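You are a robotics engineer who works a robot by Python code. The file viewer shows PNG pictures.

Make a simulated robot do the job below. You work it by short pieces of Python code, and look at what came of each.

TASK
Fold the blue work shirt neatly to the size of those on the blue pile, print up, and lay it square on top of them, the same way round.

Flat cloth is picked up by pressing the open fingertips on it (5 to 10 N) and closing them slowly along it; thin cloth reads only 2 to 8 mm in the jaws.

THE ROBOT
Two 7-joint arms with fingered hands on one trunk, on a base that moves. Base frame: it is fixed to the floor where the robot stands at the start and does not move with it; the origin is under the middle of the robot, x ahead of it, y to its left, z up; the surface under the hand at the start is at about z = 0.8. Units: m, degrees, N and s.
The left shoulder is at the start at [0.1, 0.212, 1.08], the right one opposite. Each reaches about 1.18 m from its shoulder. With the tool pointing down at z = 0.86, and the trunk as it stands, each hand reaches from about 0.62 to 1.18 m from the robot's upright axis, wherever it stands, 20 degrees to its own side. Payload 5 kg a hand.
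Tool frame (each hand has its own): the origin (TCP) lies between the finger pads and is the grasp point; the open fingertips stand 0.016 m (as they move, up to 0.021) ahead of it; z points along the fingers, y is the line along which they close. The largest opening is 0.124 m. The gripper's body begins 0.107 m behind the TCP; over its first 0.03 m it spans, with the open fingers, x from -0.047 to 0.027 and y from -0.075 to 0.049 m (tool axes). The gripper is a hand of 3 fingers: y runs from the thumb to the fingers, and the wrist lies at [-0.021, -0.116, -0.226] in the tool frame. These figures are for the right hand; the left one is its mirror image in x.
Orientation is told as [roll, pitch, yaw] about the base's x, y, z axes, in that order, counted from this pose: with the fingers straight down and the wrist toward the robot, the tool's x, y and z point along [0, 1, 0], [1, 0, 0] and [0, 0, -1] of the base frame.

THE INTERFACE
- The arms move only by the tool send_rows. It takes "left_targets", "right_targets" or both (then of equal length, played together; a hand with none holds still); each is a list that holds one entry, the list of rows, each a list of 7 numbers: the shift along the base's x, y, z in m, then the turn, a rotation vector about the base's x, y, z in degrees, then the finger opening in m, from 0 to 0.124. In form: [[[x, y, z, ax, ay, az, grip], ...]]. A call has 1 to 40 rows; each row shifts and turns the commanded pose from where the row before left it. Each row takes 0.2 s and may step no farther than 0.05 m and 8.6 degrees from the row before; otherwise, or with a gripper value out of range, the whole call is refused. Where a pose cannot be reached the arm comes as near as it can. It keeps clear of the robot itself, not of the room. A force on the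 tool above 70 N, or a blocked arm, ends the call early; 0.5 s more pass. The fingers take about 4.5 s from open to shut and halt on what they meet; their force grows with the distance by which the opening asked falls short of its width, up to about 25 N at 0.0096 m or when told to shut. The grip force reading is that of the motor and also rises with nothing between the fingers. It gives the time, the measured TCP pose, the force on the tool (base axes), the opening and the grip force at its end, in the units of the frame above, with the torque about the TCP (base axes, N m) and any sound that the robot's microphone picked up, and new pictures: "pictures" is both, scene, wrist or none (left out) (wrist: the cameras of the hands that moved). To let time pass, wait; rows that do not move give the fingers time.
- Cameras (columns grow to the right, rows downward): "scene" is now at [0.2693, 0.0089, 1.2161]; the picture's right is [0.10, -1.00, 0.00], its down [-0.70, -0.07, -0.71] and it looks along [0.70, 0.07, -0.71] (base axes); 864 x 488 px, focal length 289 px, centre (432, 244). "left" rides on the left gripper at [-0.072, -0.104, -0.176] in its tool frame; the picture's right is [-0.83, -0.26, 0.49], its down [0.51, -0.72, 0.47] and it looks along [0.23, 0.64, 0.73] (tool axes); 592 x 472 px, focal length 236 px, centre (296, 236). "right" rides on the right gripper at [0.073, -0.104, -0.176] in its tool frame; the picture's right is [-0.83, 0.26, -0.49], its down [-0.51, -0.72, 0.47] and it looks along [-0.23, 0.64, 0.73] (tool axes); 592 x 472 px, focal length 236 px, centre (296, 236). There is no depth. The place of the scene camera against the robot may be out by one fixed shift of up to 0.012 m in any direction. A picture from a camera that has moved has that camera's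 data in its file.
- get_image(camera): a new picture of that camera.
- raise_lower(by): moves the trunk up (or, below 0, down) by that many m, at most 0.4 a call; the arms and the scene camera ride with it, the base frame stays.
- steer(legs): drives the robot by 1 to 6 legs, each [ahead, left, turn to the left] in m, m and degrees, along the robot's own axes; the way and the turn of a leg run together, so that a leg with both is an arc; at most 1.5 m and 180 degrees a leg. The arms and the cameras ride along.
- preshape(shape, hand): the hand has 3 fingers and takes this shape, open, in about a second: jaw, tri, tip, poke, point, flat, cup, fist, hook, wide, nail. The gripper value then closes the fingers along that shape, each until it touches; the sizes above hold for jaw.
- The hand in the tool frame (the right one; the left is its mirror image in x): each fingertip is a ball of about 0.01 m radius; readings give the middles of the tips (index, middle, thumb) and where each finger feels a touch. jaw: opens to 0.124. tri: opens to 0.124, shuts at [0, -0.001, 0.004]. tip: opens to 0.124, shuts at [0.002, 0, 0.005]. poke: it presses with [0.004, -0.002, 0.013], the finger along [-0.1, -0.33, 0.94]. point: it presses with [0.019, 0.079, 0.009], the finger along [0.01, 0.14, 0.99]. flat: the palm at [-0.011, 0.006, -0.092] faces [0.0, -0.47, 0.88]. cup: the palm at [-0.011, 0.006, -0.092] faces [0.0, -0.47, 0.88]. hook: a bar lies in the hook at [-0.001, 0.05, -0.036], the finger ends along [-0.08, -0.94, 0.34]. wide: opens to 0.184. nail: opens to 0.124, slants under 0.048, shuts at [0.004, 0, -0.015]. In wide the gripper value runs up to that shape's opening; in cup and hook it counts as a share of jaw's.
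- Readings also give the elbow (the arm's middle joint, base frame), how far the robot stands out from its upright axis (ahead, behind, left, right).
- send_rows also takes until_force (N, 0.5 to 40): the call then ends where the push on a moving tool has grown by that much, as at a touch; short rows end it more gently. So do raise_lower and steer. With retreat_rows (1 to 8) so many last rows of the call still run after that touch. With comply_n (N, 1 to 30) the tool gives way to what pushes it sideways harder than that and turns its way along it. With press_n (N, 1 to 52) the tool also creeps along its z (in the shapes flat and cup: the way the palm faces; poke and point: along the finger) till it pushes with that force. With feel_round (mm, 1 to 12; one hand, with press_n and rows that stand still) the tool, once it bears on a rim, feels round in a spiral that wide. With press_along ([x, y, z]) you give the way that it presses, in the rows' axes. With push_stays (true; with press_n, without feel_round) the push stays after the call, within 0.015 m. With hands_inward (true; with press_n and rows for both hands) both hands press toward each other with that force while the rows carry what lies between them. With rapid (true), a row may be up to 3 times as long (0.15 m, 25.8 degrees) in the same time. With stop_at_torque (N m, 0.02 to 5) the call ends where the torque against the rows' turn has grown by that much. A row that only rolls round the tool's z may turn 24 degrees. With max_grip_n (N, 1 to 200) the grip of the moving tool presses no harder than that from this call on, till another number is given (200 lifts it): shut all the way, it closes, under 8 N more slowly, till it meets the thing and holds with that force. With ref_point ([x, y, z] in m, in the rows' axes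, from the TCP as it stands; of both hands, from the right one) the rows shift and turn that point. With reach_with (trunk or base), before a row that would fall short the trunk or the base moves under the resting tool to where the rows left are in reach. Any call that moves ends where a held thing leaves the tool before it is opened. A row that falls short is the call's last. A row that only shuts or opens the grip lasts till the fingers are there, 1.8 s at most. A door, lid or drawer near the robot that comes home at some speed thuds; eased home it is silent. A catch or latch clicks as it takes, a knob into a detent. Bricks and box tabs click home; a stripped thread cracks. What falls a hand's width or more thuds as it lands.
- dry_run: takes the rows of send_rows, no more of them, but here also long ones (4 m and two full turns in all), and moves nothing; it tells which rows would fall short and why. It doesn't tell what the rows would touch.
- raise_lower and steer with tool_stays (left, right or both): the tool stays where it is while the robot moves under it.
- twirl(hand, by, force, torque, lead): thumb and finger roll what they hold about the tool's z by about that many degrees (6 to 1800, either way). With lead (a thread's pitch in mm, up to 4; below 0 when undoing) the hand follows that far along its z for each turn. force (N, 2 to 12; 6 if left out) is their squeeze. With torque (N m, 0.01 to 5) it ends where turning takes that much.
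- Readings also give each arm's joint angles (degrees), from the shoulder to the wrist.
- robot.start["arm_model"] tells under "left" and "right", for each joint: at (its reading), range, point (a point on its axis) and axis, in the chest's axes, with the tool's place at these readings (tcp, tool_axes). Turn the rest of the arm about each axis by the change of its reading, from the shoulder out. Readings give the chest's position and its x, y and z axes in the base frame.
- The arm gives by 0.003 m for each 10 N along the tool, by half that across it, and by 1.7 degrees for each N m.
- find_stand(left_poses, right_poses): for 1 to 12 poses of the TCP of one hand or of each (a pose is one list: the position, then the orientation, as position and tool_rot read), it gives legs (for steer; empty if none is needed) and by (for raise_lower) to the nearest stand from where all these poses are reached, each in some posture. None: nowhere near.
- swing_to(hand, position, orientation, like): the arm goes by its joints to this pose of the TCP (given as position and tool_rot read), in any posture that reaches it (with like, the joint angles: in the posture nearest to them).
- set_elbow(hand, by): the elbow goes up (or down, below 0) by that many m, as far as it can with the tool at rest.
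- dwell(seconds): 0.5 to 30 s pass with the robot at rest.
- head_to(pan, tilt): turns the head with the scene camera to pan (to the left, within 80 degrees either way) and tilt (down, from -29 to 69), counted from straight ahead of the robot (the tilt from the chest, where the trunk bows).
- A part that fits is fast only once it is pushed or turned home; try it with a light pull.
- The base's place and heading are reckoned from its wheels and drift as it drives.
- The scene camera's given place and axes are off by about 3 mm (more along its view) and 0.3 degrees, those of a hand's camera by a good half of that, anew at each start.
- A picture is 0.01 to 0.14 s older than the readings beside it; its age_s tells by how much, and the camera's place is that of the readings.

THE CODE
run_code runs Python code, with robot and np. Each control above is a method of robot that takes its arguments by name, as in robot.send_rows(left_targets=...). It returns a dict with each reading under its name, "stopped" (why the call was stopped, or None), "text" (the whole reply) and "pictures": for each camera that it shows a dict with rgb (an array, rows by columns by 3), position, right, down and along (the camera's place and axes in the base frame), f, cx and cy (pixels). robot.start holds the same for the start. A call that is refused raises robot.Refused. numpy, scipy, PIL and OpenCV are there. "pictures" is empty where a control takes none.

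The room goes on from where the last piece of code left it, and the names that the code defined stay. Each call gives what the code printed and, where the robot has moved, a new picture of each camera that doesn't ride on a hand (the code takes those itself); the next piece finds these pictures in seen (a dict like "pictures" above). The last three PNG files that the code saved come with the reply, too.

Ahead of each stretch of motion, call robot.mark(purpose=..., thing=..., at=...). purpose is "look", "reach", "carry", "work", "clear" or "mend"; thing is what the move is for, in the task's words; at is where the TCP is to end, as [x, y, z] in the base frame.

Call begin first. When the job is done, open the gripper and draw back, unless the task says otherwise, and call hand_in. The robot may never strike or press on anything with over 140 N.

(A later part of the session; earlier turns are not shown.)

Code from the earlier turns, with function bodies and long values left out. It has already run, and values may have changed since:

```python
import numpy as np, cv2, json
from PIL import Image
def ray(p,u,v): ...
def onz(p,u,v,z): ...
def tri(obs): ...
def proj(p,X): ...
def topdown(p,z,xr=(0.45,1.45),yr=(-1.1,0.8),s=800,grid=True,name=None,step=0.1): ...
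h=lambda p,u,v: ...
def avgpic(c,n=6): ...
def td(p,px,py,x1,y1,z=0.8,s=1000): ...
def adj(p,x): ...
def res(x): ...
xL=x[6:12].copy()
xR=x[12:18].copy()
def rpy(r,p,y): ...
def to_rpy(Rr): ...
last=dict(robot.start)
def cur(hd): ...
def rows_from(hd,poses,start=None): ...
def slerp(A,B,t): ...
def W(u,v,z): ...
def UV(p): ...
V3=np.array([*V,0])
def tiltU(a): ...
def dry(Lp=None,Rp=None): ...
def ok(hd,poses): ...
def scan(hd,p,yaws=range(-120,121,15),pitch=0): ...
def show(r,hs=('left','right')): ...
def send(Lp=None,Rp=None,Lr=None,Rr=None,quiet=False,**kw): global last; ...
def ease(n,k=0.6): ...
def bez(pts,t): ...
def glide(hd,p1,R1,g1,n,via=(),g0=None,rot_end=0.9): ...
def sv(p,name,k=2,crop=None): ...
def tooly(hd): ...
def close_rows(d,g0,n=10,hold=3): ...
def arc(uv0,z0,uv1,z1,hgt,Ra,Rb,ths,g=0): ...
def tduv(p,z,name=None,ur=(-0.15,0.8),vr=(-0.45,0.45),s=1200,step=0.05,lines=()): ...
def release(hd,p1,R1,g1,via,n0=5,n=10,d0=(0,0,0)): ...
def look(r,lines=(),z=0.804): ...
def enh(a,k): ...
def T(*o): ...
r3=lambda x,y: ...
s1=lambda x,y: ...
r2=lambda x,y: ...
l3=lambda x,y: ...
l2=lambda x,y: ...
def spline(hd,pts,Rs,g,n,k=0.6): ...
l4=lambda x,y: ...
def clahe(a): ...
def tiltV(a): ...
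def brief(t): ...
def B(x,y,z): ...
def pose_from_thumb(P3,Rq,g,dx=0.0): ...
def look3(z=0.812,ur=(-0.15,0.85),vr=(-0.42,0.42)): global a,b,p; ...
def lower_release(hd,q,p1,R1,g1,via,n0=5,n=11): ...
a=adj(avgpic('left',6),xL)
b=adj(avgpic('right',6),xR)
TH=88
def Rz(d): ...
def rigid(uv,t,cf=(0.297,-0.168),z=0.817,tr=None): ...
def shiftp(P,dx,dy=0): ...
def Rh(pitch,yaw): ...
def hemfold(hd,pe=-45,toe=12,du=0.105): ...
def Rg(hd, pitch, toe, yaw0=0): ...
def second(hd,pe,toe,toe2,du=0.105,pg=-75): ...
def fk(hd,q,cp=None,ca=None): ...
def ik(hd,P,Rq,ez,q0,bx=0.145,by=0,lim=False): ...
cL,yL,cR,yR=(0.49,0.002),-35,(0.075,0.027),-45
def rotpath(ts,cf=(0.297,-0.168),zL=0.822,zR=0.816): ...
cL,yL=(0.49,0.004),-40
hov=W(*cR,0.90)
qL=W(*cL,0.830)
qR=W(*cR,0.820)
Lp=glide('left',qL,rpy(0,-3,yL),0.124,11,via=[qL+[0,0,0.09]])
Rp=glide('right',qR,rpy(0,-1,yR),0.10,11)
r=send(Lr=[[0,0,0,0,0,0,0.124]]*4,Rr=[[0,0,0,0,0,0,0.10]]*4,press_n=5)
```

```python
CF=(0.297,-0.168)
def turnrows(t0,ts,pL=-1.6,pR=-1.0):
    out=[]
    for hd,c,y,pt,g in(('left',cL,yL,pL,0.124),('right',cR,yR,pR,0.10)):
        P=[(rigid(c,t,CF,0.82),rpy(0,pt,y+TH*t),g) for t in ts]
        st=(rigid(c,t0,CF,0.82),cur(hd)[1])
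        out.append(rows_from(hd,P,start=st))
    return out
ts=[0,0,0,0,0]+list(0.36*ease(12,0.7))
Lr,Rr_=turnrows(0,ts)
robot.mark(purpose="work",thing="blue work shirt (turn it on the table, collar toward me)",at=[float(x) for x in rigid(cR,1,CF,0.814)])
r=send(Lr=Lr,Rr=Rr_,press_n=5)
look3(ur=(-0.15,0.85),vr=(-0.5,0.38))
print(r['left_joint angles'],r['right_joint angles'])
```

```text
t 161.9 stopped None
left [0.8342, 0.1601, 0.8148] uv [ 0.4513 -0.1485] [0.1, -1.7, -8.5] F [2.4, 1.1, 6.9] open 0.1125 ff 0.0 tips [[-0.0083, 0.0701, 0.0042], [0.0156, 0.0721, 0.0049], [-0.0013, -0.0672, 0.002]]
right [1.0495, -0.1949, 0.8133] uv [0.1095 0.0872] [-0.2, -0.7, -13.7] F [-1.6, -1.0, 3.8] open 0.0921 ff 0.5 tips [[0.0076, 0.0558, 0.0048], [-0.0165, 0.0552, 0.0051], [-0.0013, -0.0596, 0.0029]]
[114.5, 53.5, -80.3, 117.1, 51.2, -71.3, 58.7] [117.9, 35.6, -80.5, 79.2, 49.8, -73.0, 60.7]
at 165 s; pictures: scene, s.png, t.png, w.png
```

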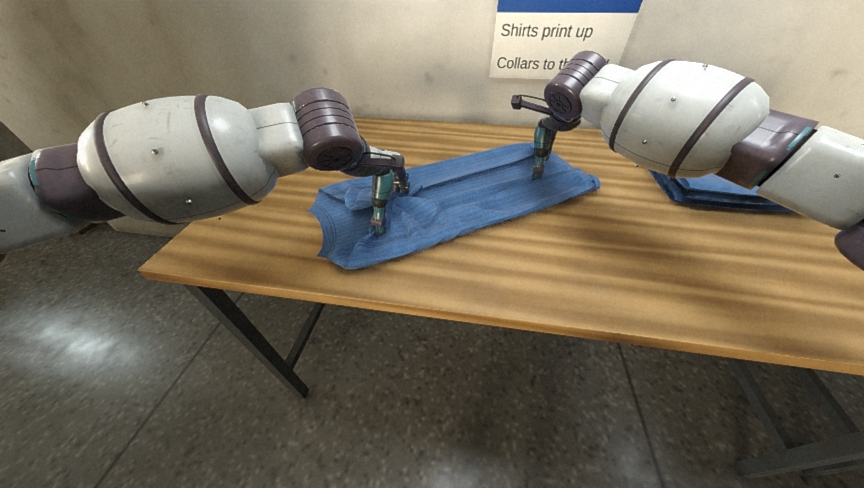

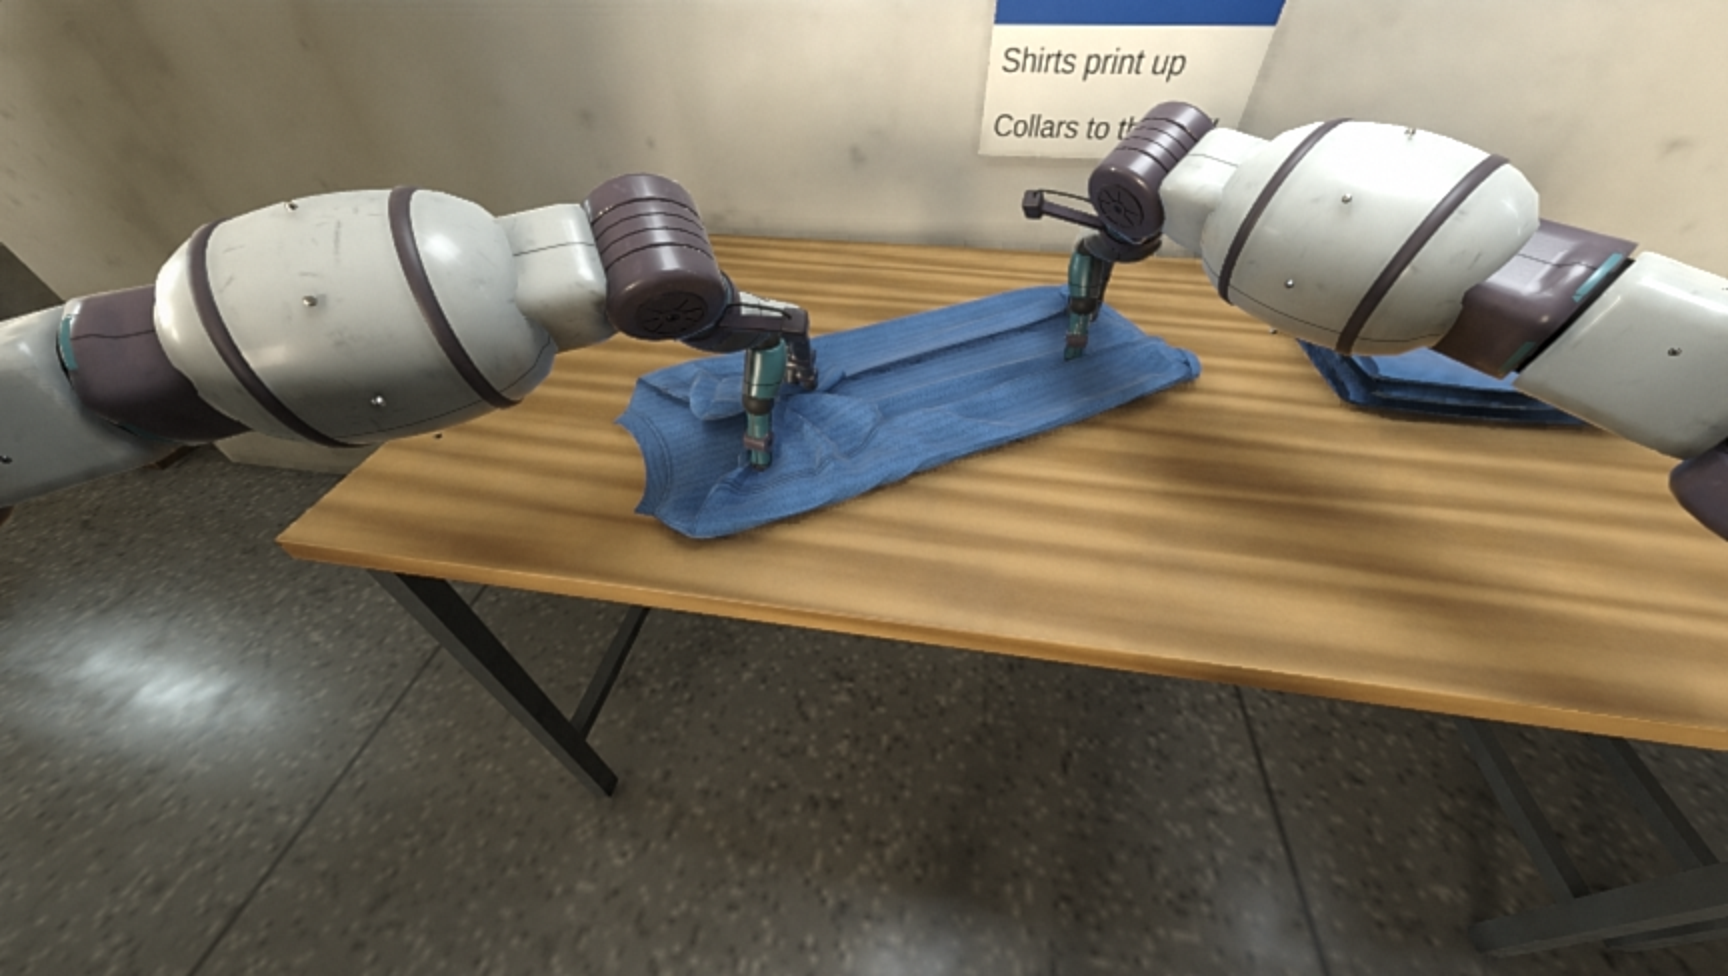

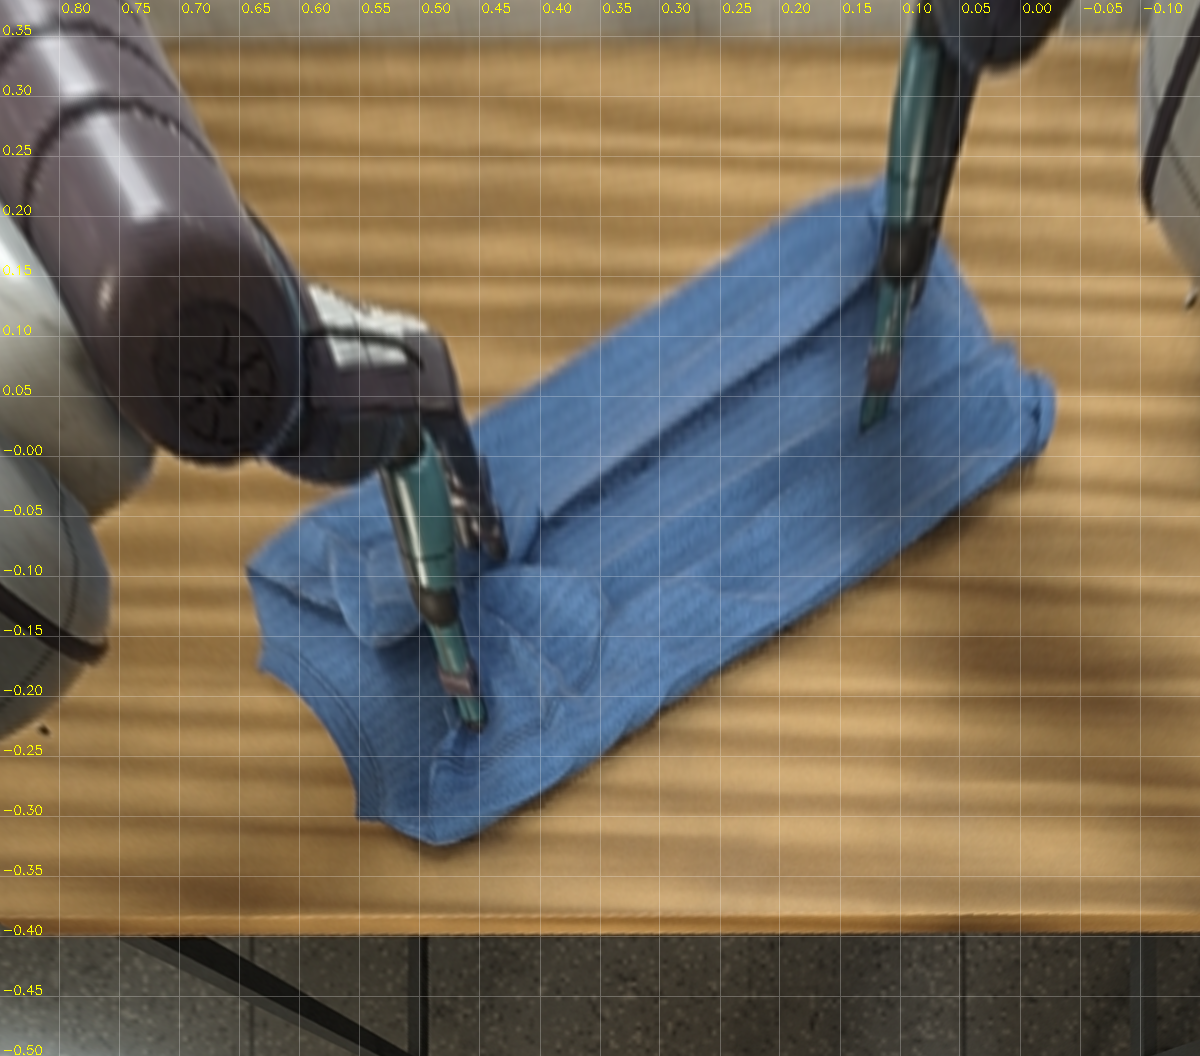

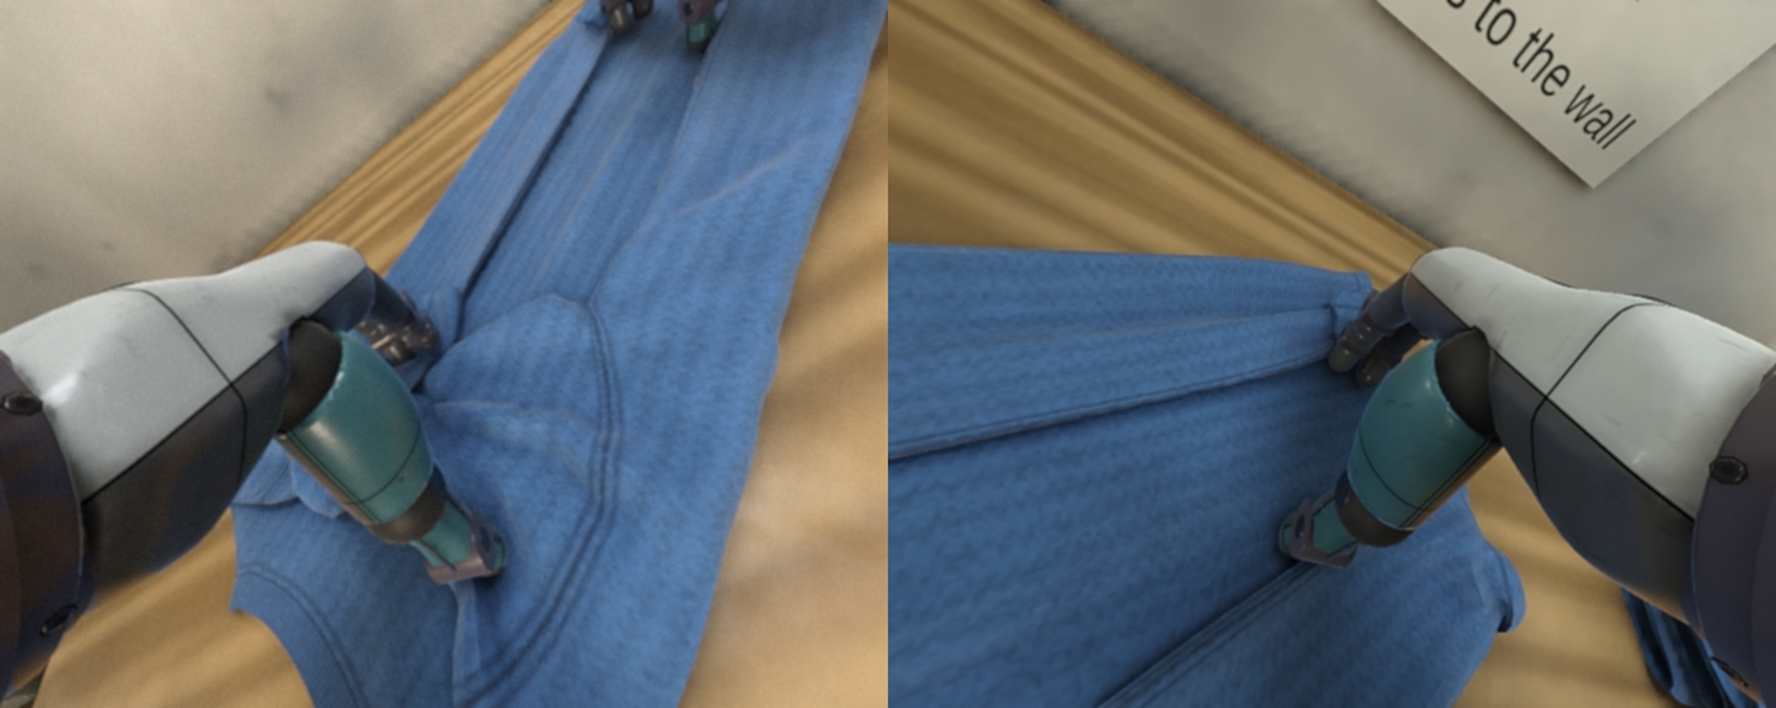

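```python
ts=list(0.36+0.64*ease(20,0.6))
# end a little short of the planned overhang; the rest can be added after a look
CF0=CF
def turnrows2(t0,ts,dv):
    out=[]
    for hd,c,y,pt,g in(('left',cL,yL,-1.6,0.124),('right',cR,yR,-1.0,0.10)):
        P=[(rigid(c,t,CF,0.82)+V3*dv*(t-t0)/(1-t0),rpy(0,pt,y+TH*t),g) for t in ts]
        out.append(rows_from(hd,P,start=(rigid(c,t0,CF,0.82),rpy(0,pt,y+TH*t0))))
    return out
Lr,Rr_=turnrows2(0.36,ts,0.01)
print(brief(robot.dry_run(left_targets=[Lr],right_targets=[Rr_])['text']))
```

```text
['every row is in reach']
at 167 s; pictures: scene
```

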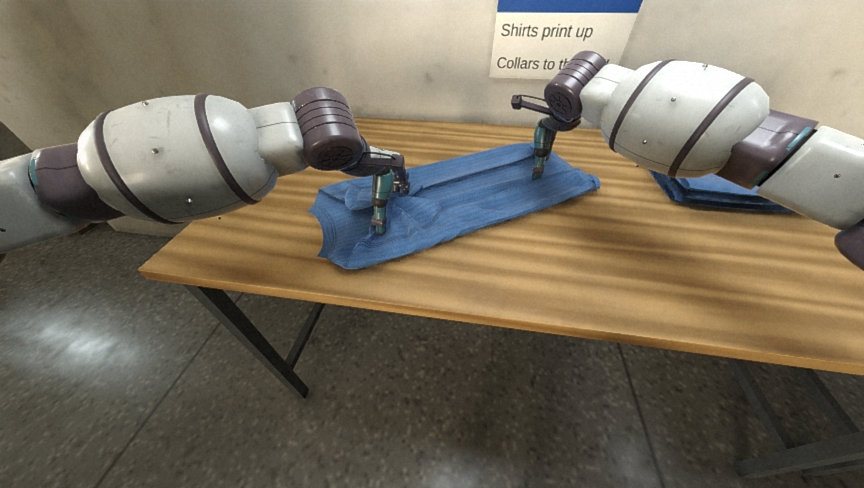

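```python
r=send(Lr=Lr,Rr=Rr_,press_n=5)
look3(ur=(-0.15,0.75),vr=(-0.6,0.38))
print(r['left_joint angles'],r['right_joint angles'])
```

```text
t 173.8 stopped None
left [0.6464, 0.0137, 0.8162] uv [ 0.2941 -0.3274] [0.0, -2.0, 47.7] F [2.6, 1.7, 6.1] open 0.1092 ff 0.1 tips [[-0.0087, 0.0707, 0.0028], [0.0149, 0.071, 0.0053], [-0.0024, -0.0667, 0.0019]]
right [1.0606, -0.0031, 0.8132] uv [0.3016 0.0871] [-0.3, -0.6, 42.6] F [0.3, -1.1, 3.8] open 0.0888 ff 0.7 tips [[0.0075, 0.0544, 0.0054], [-0.0161, 0.0529, 0.0045], [-0.0016, -0.0596, 0.0019]]
[130.4, 23.3, -99.0, 128.9, 69.4, -116.6, 149.9] [115.3, 21.2, -72.9, 63.6, 76.3, -59.1, -3.1]
at 177 s; pictures: scene, s.png, t.png, w.png
```

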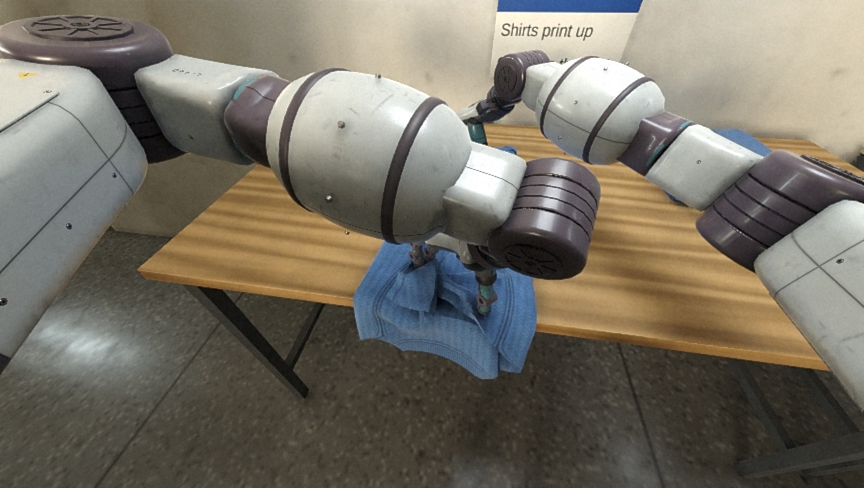

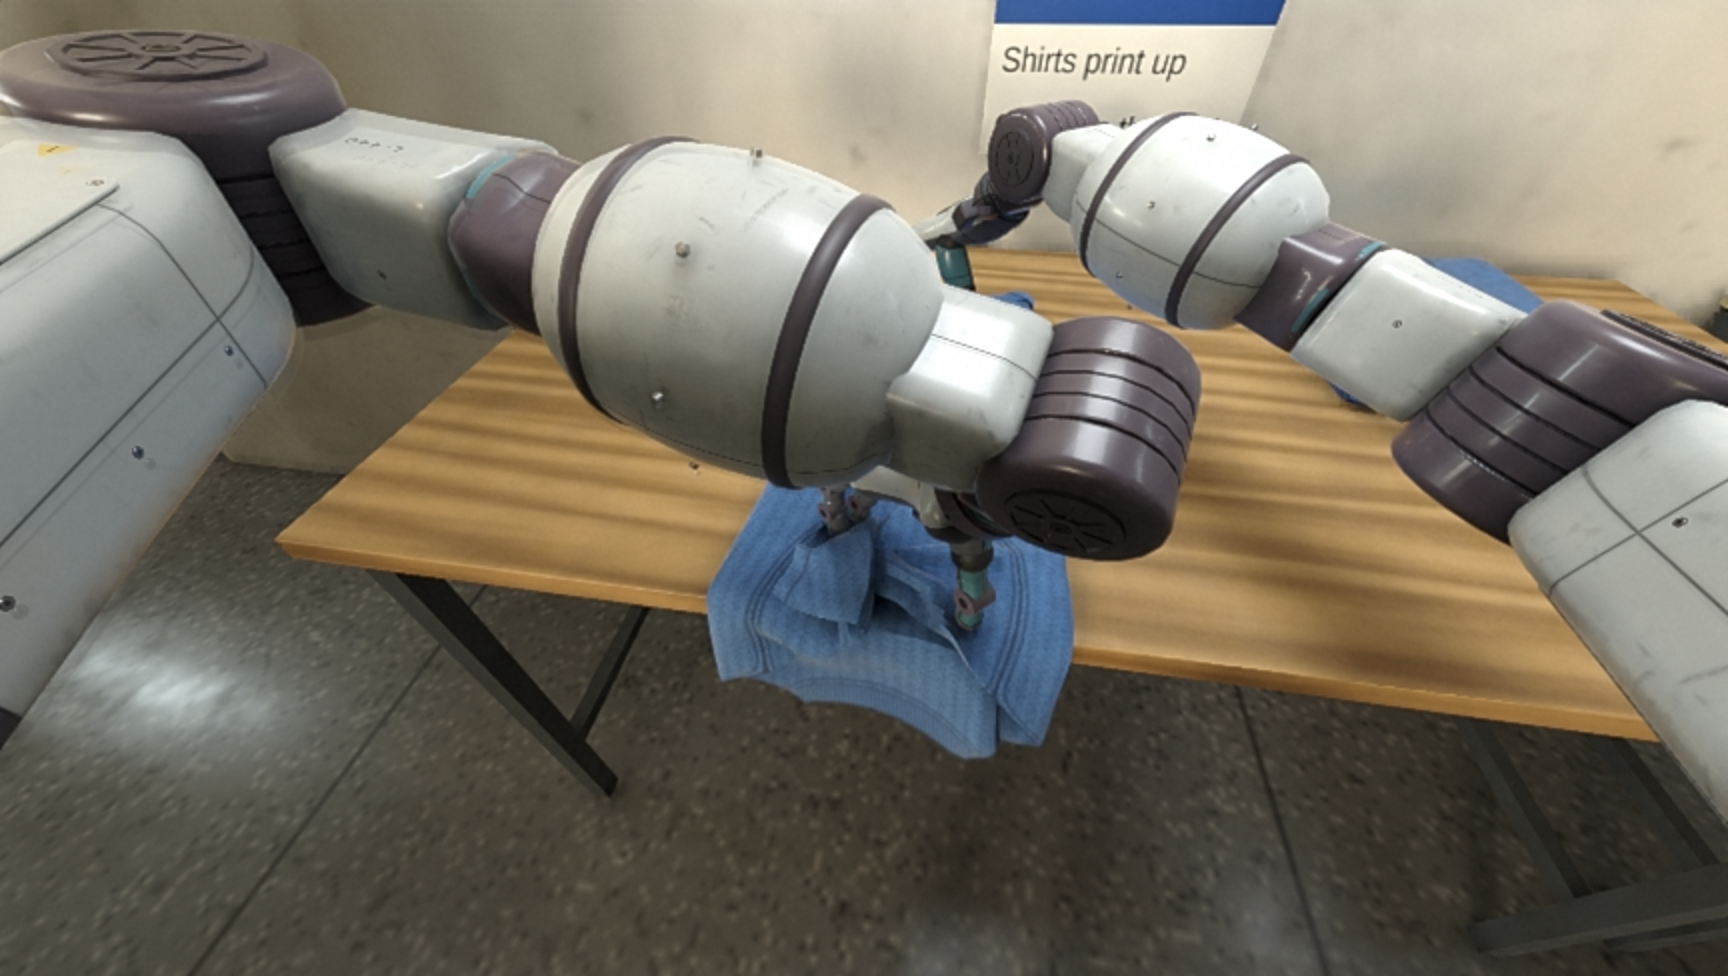

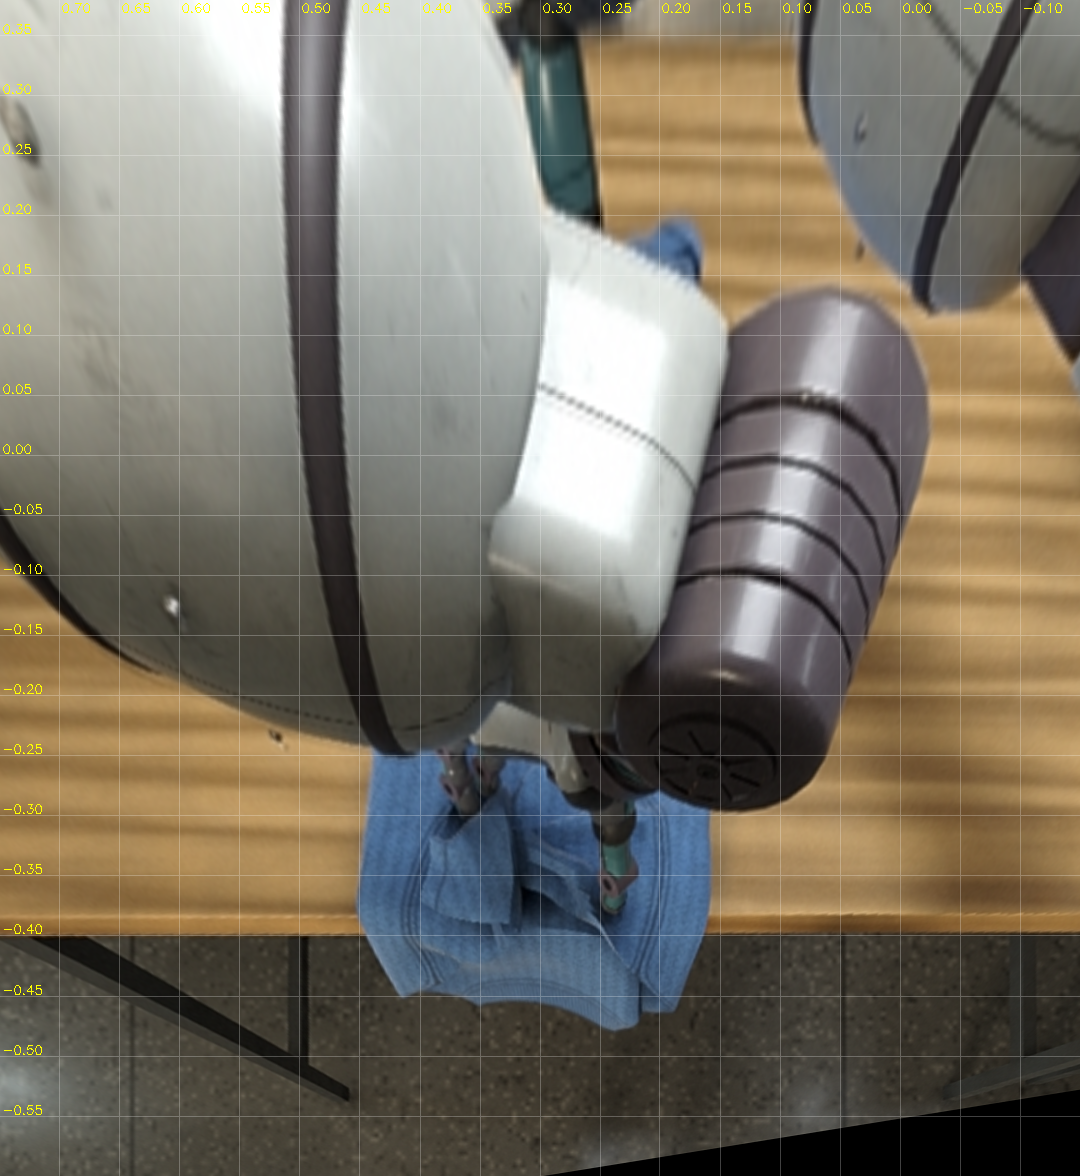

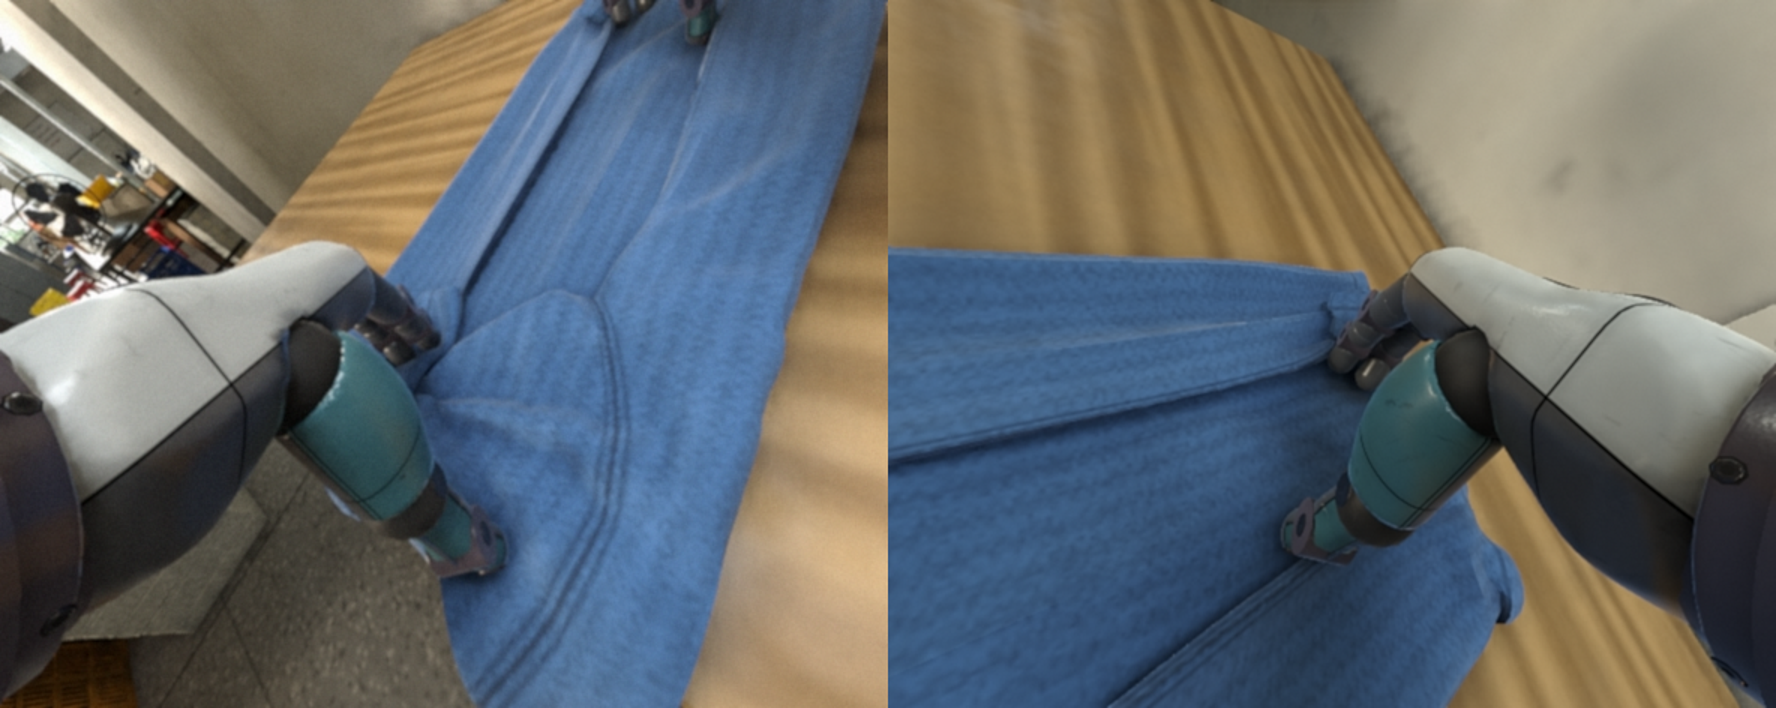

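```python
pL,RL=cur('left'); pR,RR=cur('right')
hL=W(0.403,0.135,0.885); hR=W(0.195,0.125,0.885)
RLh=Rh(-2.5,-12); RRh=Rh(-2.5,12)
n=17
Lp=[(pL+[0,0,0.008],RL,0.124),(pL+[0,0,0.024],RL,0.124)]
Rp=[(pR+[0,0,0.008],RR,0.10),(pR+[0,0,0.024],RR,0.10)]
l0=Lp[-1][0]; r0=Rp[-1][0]
for i,t in enumerate(ease(n,0.5)):
    Lp.append((bez([l0,l0+[0.03,0.02,0.12],hL+[-0.12,0.02,0.05],hL],t),slerp(RL,RLh,min(1,t/0.9)),0.124 if i<1 else 0.064))
    tr=min(1,t/0.75)
    Rp.append((bez([r0,r0+[0,0,0.09],hR+[0,0,0.04],hR],tr),slerp(RR,RRh,tr),0.10 if i<1 else 0.064))
print(brief(dry(Lp,Rp)))
print(max(np.linalg.norm(x[:3]) for x in rows_from('left',Lp)))
```

```text
['every row is in reach']
0.04454056218467665
at 180 s; pictures: scene
```

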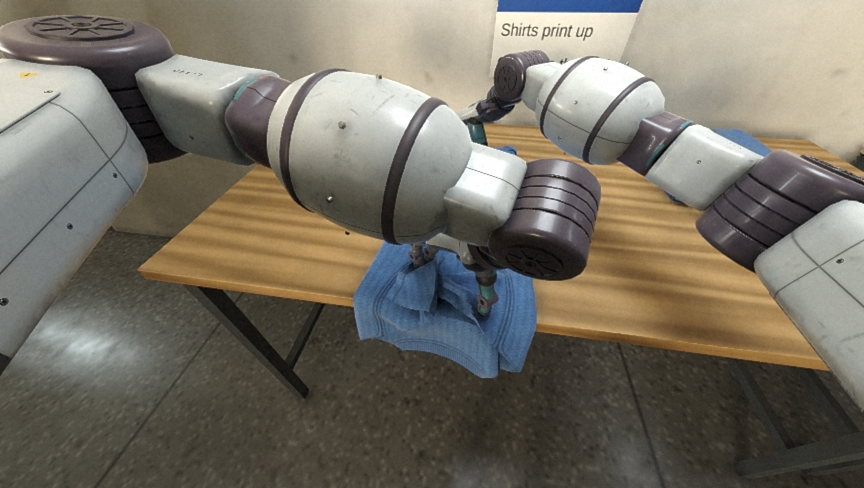

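```python
robot.mark(purpose="reach",thing="blue work shirt (hem corners)",at=[float(x) for x in hR])
r=send(Lp,Rp)
look3(z=0.808,ur=(-0.15,0.75),vr=(-0.6,0.38))
a2=adj(a,xL); b2=adj(b,xR)
ta=tduv(a2,0.808,None,ur=(0.08,0.52),vr=(-0.05,0.27),s=2000,step=0.025)
tb=tduv(b2,0.808,None,ur=(0.08,0.52),vr=(-0.05,0.27),s=2000,step=0.025)
Image.fromarray(np.hstack([ta,tb])).save('s.png')
print(r['left_joint angles'],r['right_joint angles'])
```

```text
t 184.0 stopped None
left [1.1146, 0.0948, 0.8827] uv [0.4025 0.1353] [0.1, -2.2, -15.2] F [0.1, 0.2, -0.3] open 0.0634 ff 0.0 tips [[-0.0081, 0.0416, 0.005], [0.0155, 0.0417, 0.0039], [-0.0003, -0.0409, 0.0037]]
right [1.0925, -0.1105, 0.8815] uv [0.1962 0.1252] [0.0, -2.9, 9.1] F [0.6, -0.3, -0.4] open 0.064 ff 0.0 tips [[0.0073, 0.0417, 0.0048], [-0.0161, 0.0421, 0.0051], [0.0, -0.043, 0.0038]]
[134.0, 24.7, -101.1, 61.9, 82.4, -50.1, 27.7] [120.5, 28.2, -75.6, 69.8, 59.3, -64.9, 34.5]
at 184 s; pictures: scene, t.png, w.png, s.png
```

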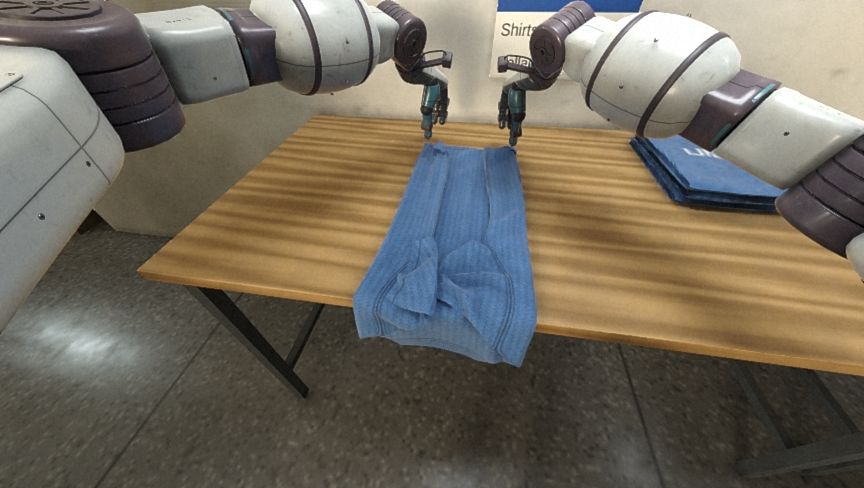

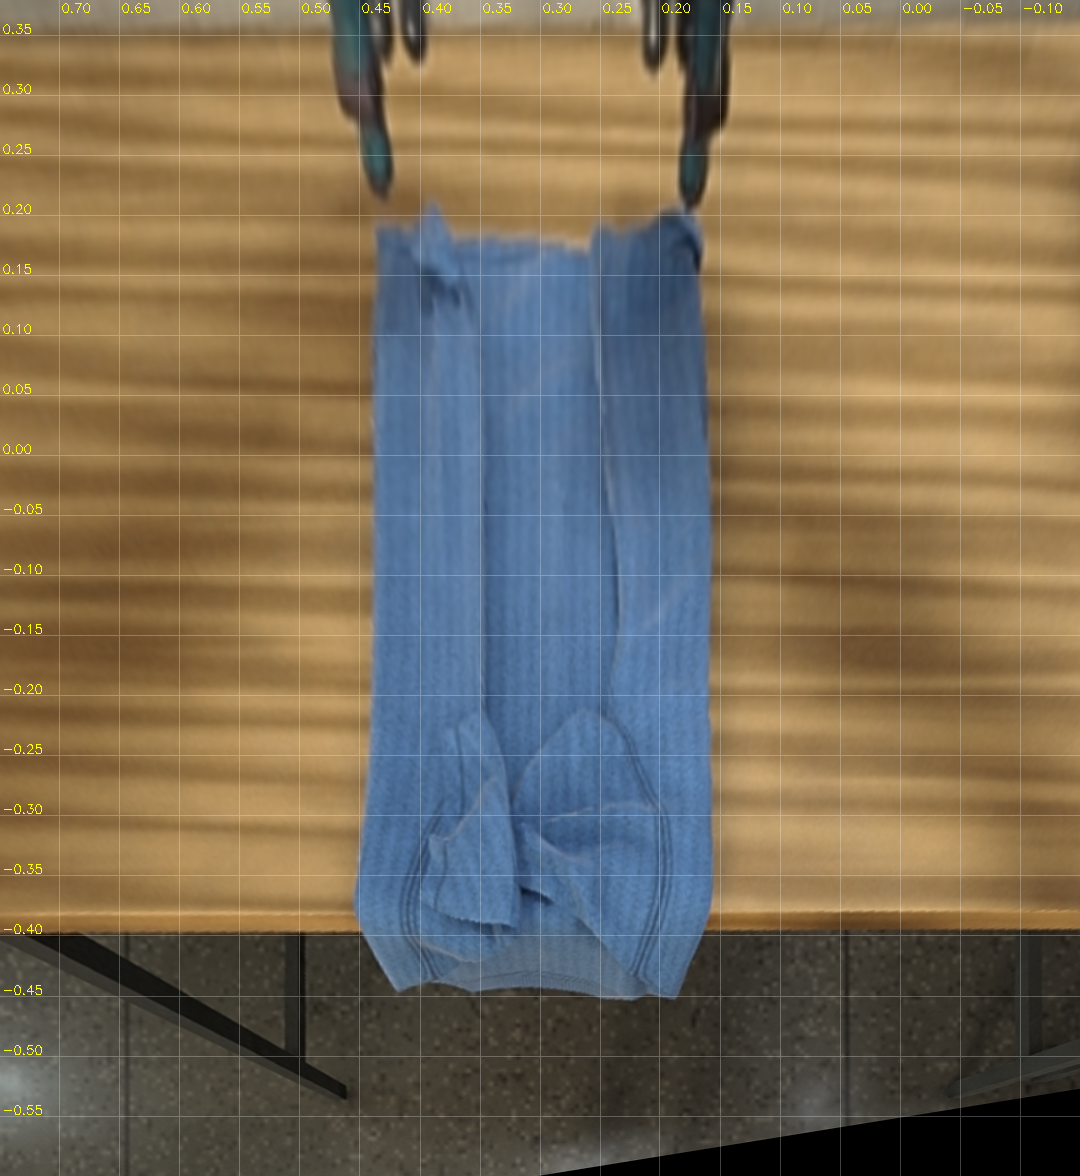

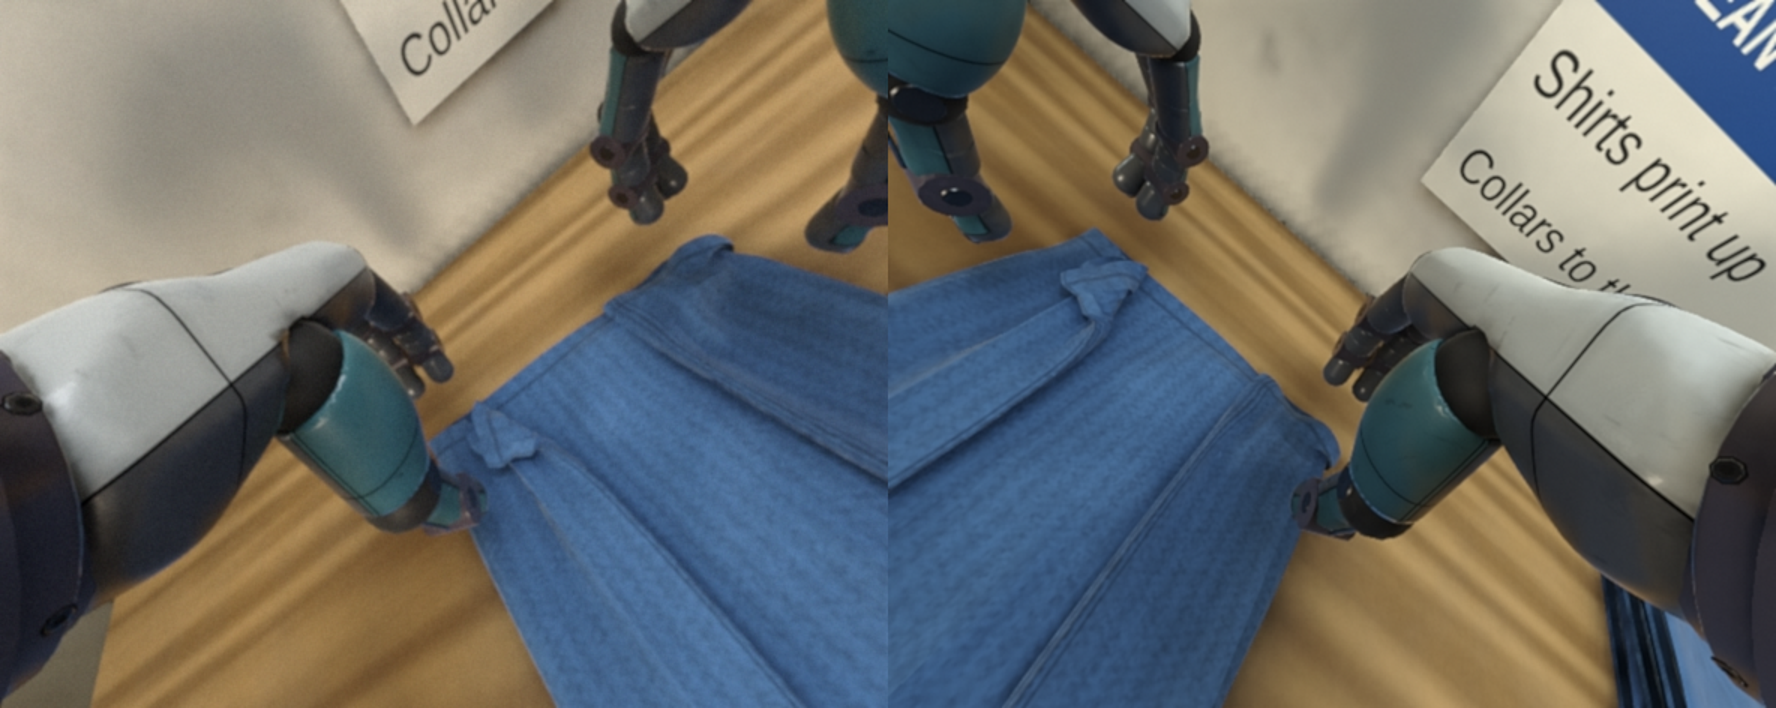

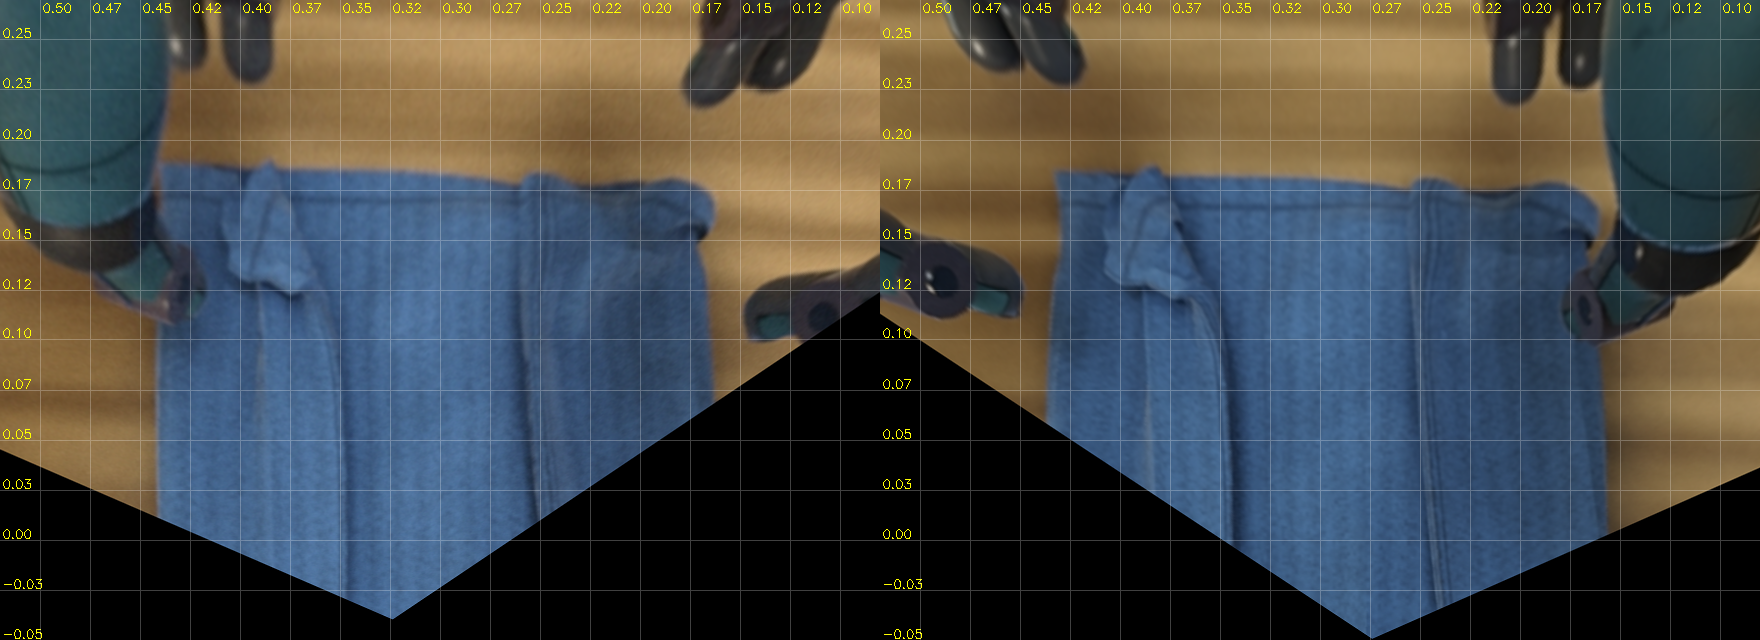

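```python
qL=W(0.400,0.154,0.818); qR=W(0.203,0.143,0.818)
Lp=glide('left',qL,RLh,0.064,7,via=[qL+[0,0,0.04]]); Rp=glide('right',qR,RRh,0.064,7,via=[qR+[0,0,0.04]])
print(brief(dry(Lp,Rp)))
robot.mark(purpose="reach",thing="blue work shirt (hem corners)",at=[float(x) for x in qR])
r=send(Lp,Rp)
r=send(Lr=[[0,0,0,0,0,0,0.064]]*5,Rr=[[0,0,0,0,0,0,0.064]]*5,press_n=9)
print([l for l in r['text'].split('\n') if 'touch' in l or 'torque' in l])
a=avgpic('left',2); b=avgpic('right',2)
Image.fromarray(np.hstack([a['rgb'],b['rgb']])).resize((1776,708),Image.BICUBIC).save('w.png')
```

```text
['every row is in reach']
t 186.0 stopped None
left [1.1324, 0.0913, 0.8183] uv [0.4    0.1532] [-0.3, -2.4, -15.2] F [0.3, -0.1, 1.8] open 0.0634 ff 0.0 tips [[-0.0081, 0.0416, 0.005], [0.0155, 0.0417, 0.0039], [0.0, -0.0434, 0.0047]]
right [1.1101, -0.105, 0.8189] uv [0.2027 0.1425] [0.1, -2.7, 8.6] F [-0.3, 0.4, -0.2] open 0.064 ff 0.1 tips [[0.0073, 0.0417, 0.0048], [-0.0161, 0.0421, 0.0051], [0.0, -0.043, 0.0038]]
t 187.2 stopped None
left [1.132, 0.0906, 0.8168] uv [0.3993 0.1529] [-0.2, -2.1, -15.2] F [0.5, 0.2, 7.8] open 0.0637 ff 0.1 tips [[-0.0081, 0.0416, 0.005], [0.0155, 0.0417, 0.0039], [0.0011, -0.0428, 0.0033]]
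right [1.1094, -0.1045, 0.8166] uv [0.2032 0.1417] [0.0, -2.4, 8.6] F [0.5, -0.4, 7.7] open 0.064 ff 0.1 tips [[0.0074, 0.0409, 0.0047], [-0.0161, 0.0421, 0.0051], [-0.0006, -0.042, 0.0026]]
['left_ft_torque: [0.07, 0.31, -0.03]', 'right_ft_torque: [-0.03, 0.32, 0.04]']
at 187 s; pictures: scene, w.png
```

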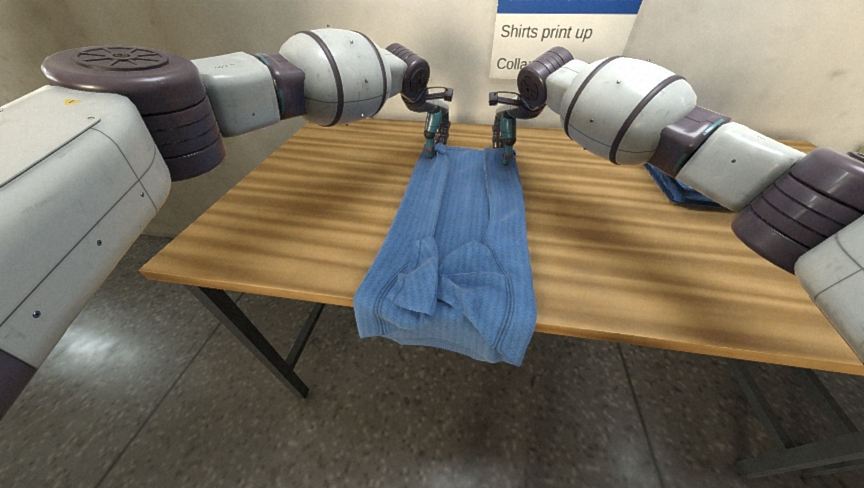

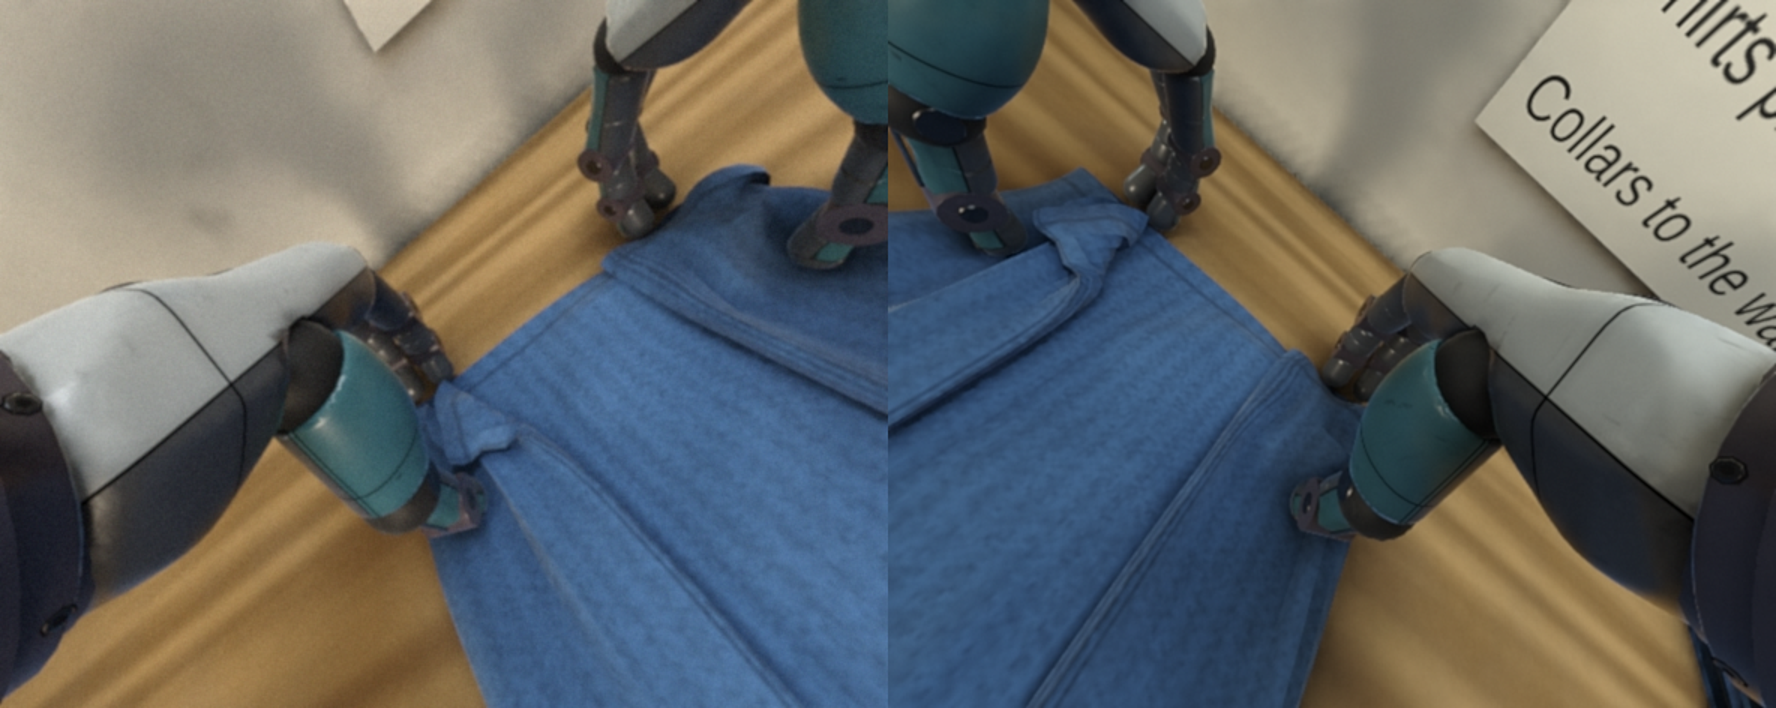

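```python
def pitchrows(hd,deg,n,g):
    ax=cur(hd)[1].apply([0,1,0]); ax[2]=0; ax/=np.linalg.norm(ax)
    return [[0,0,0,*map(float,ax*deg/n),g] for _ in range(n)]
Lr=pitchrows('left',1.5,2,0.064)+[[0,0,0,0,0,0,0.064]]*2+close_rows(-0.003*tooly('left'),0.064,13,4)
Rr_=pitchrows('right',1.7,2,0.064)+[[0,0,0,0,0,0,0.064]]*2+close_rows(-0.003*tooly('right'),0.064,13,4)
robot.mark(purpose="reach",thing="blue work shirt (pinch the hem corners)",at=[float(x) for x in cur('right')[0]])
r=send(Lr=Lr,Rr=Rr_,press_n=9)
print([l for l in r['text'].split('\n') if 'touch' in l or 'torque' in l])
look3(z=0.808,ur=(-0.15,0.75),vr=(-0.6,0.38))
```

```text
t 193.9 stopped None
left [1.1296, 0.0907, 0.8142] uv [0.3992 0.1505] [-0.1, -1.3, -15.4] F [-0.7, -0.9, 9.4] open 0.0112 ff 24.7 tips [[-0.0079, 0.0148, 0.0036], [0.0151, 0.0137, 0.0032], [0.0003, -0.0086, 0.0009]]
right [1.1068, -0.1043, 0.8125] uv [0.2032 0.1391] [0.2, -1.1, 8.6] F [-0.3, 2.1, 9.1] open 0.0139 ff 25.5 tips [[0.0071, 0.015, 0.0038], [-0.0158, 0.0146, 0.0022], [0.0007, -0.0083, 0.001]]
['left_ft_torque: [-0.08, 0.02, -0.09]', 'right_ft_torque: [0.03, 0.06, 0.0]']
at 194 s; pictures: scene, s.png, t.png, w.png
```

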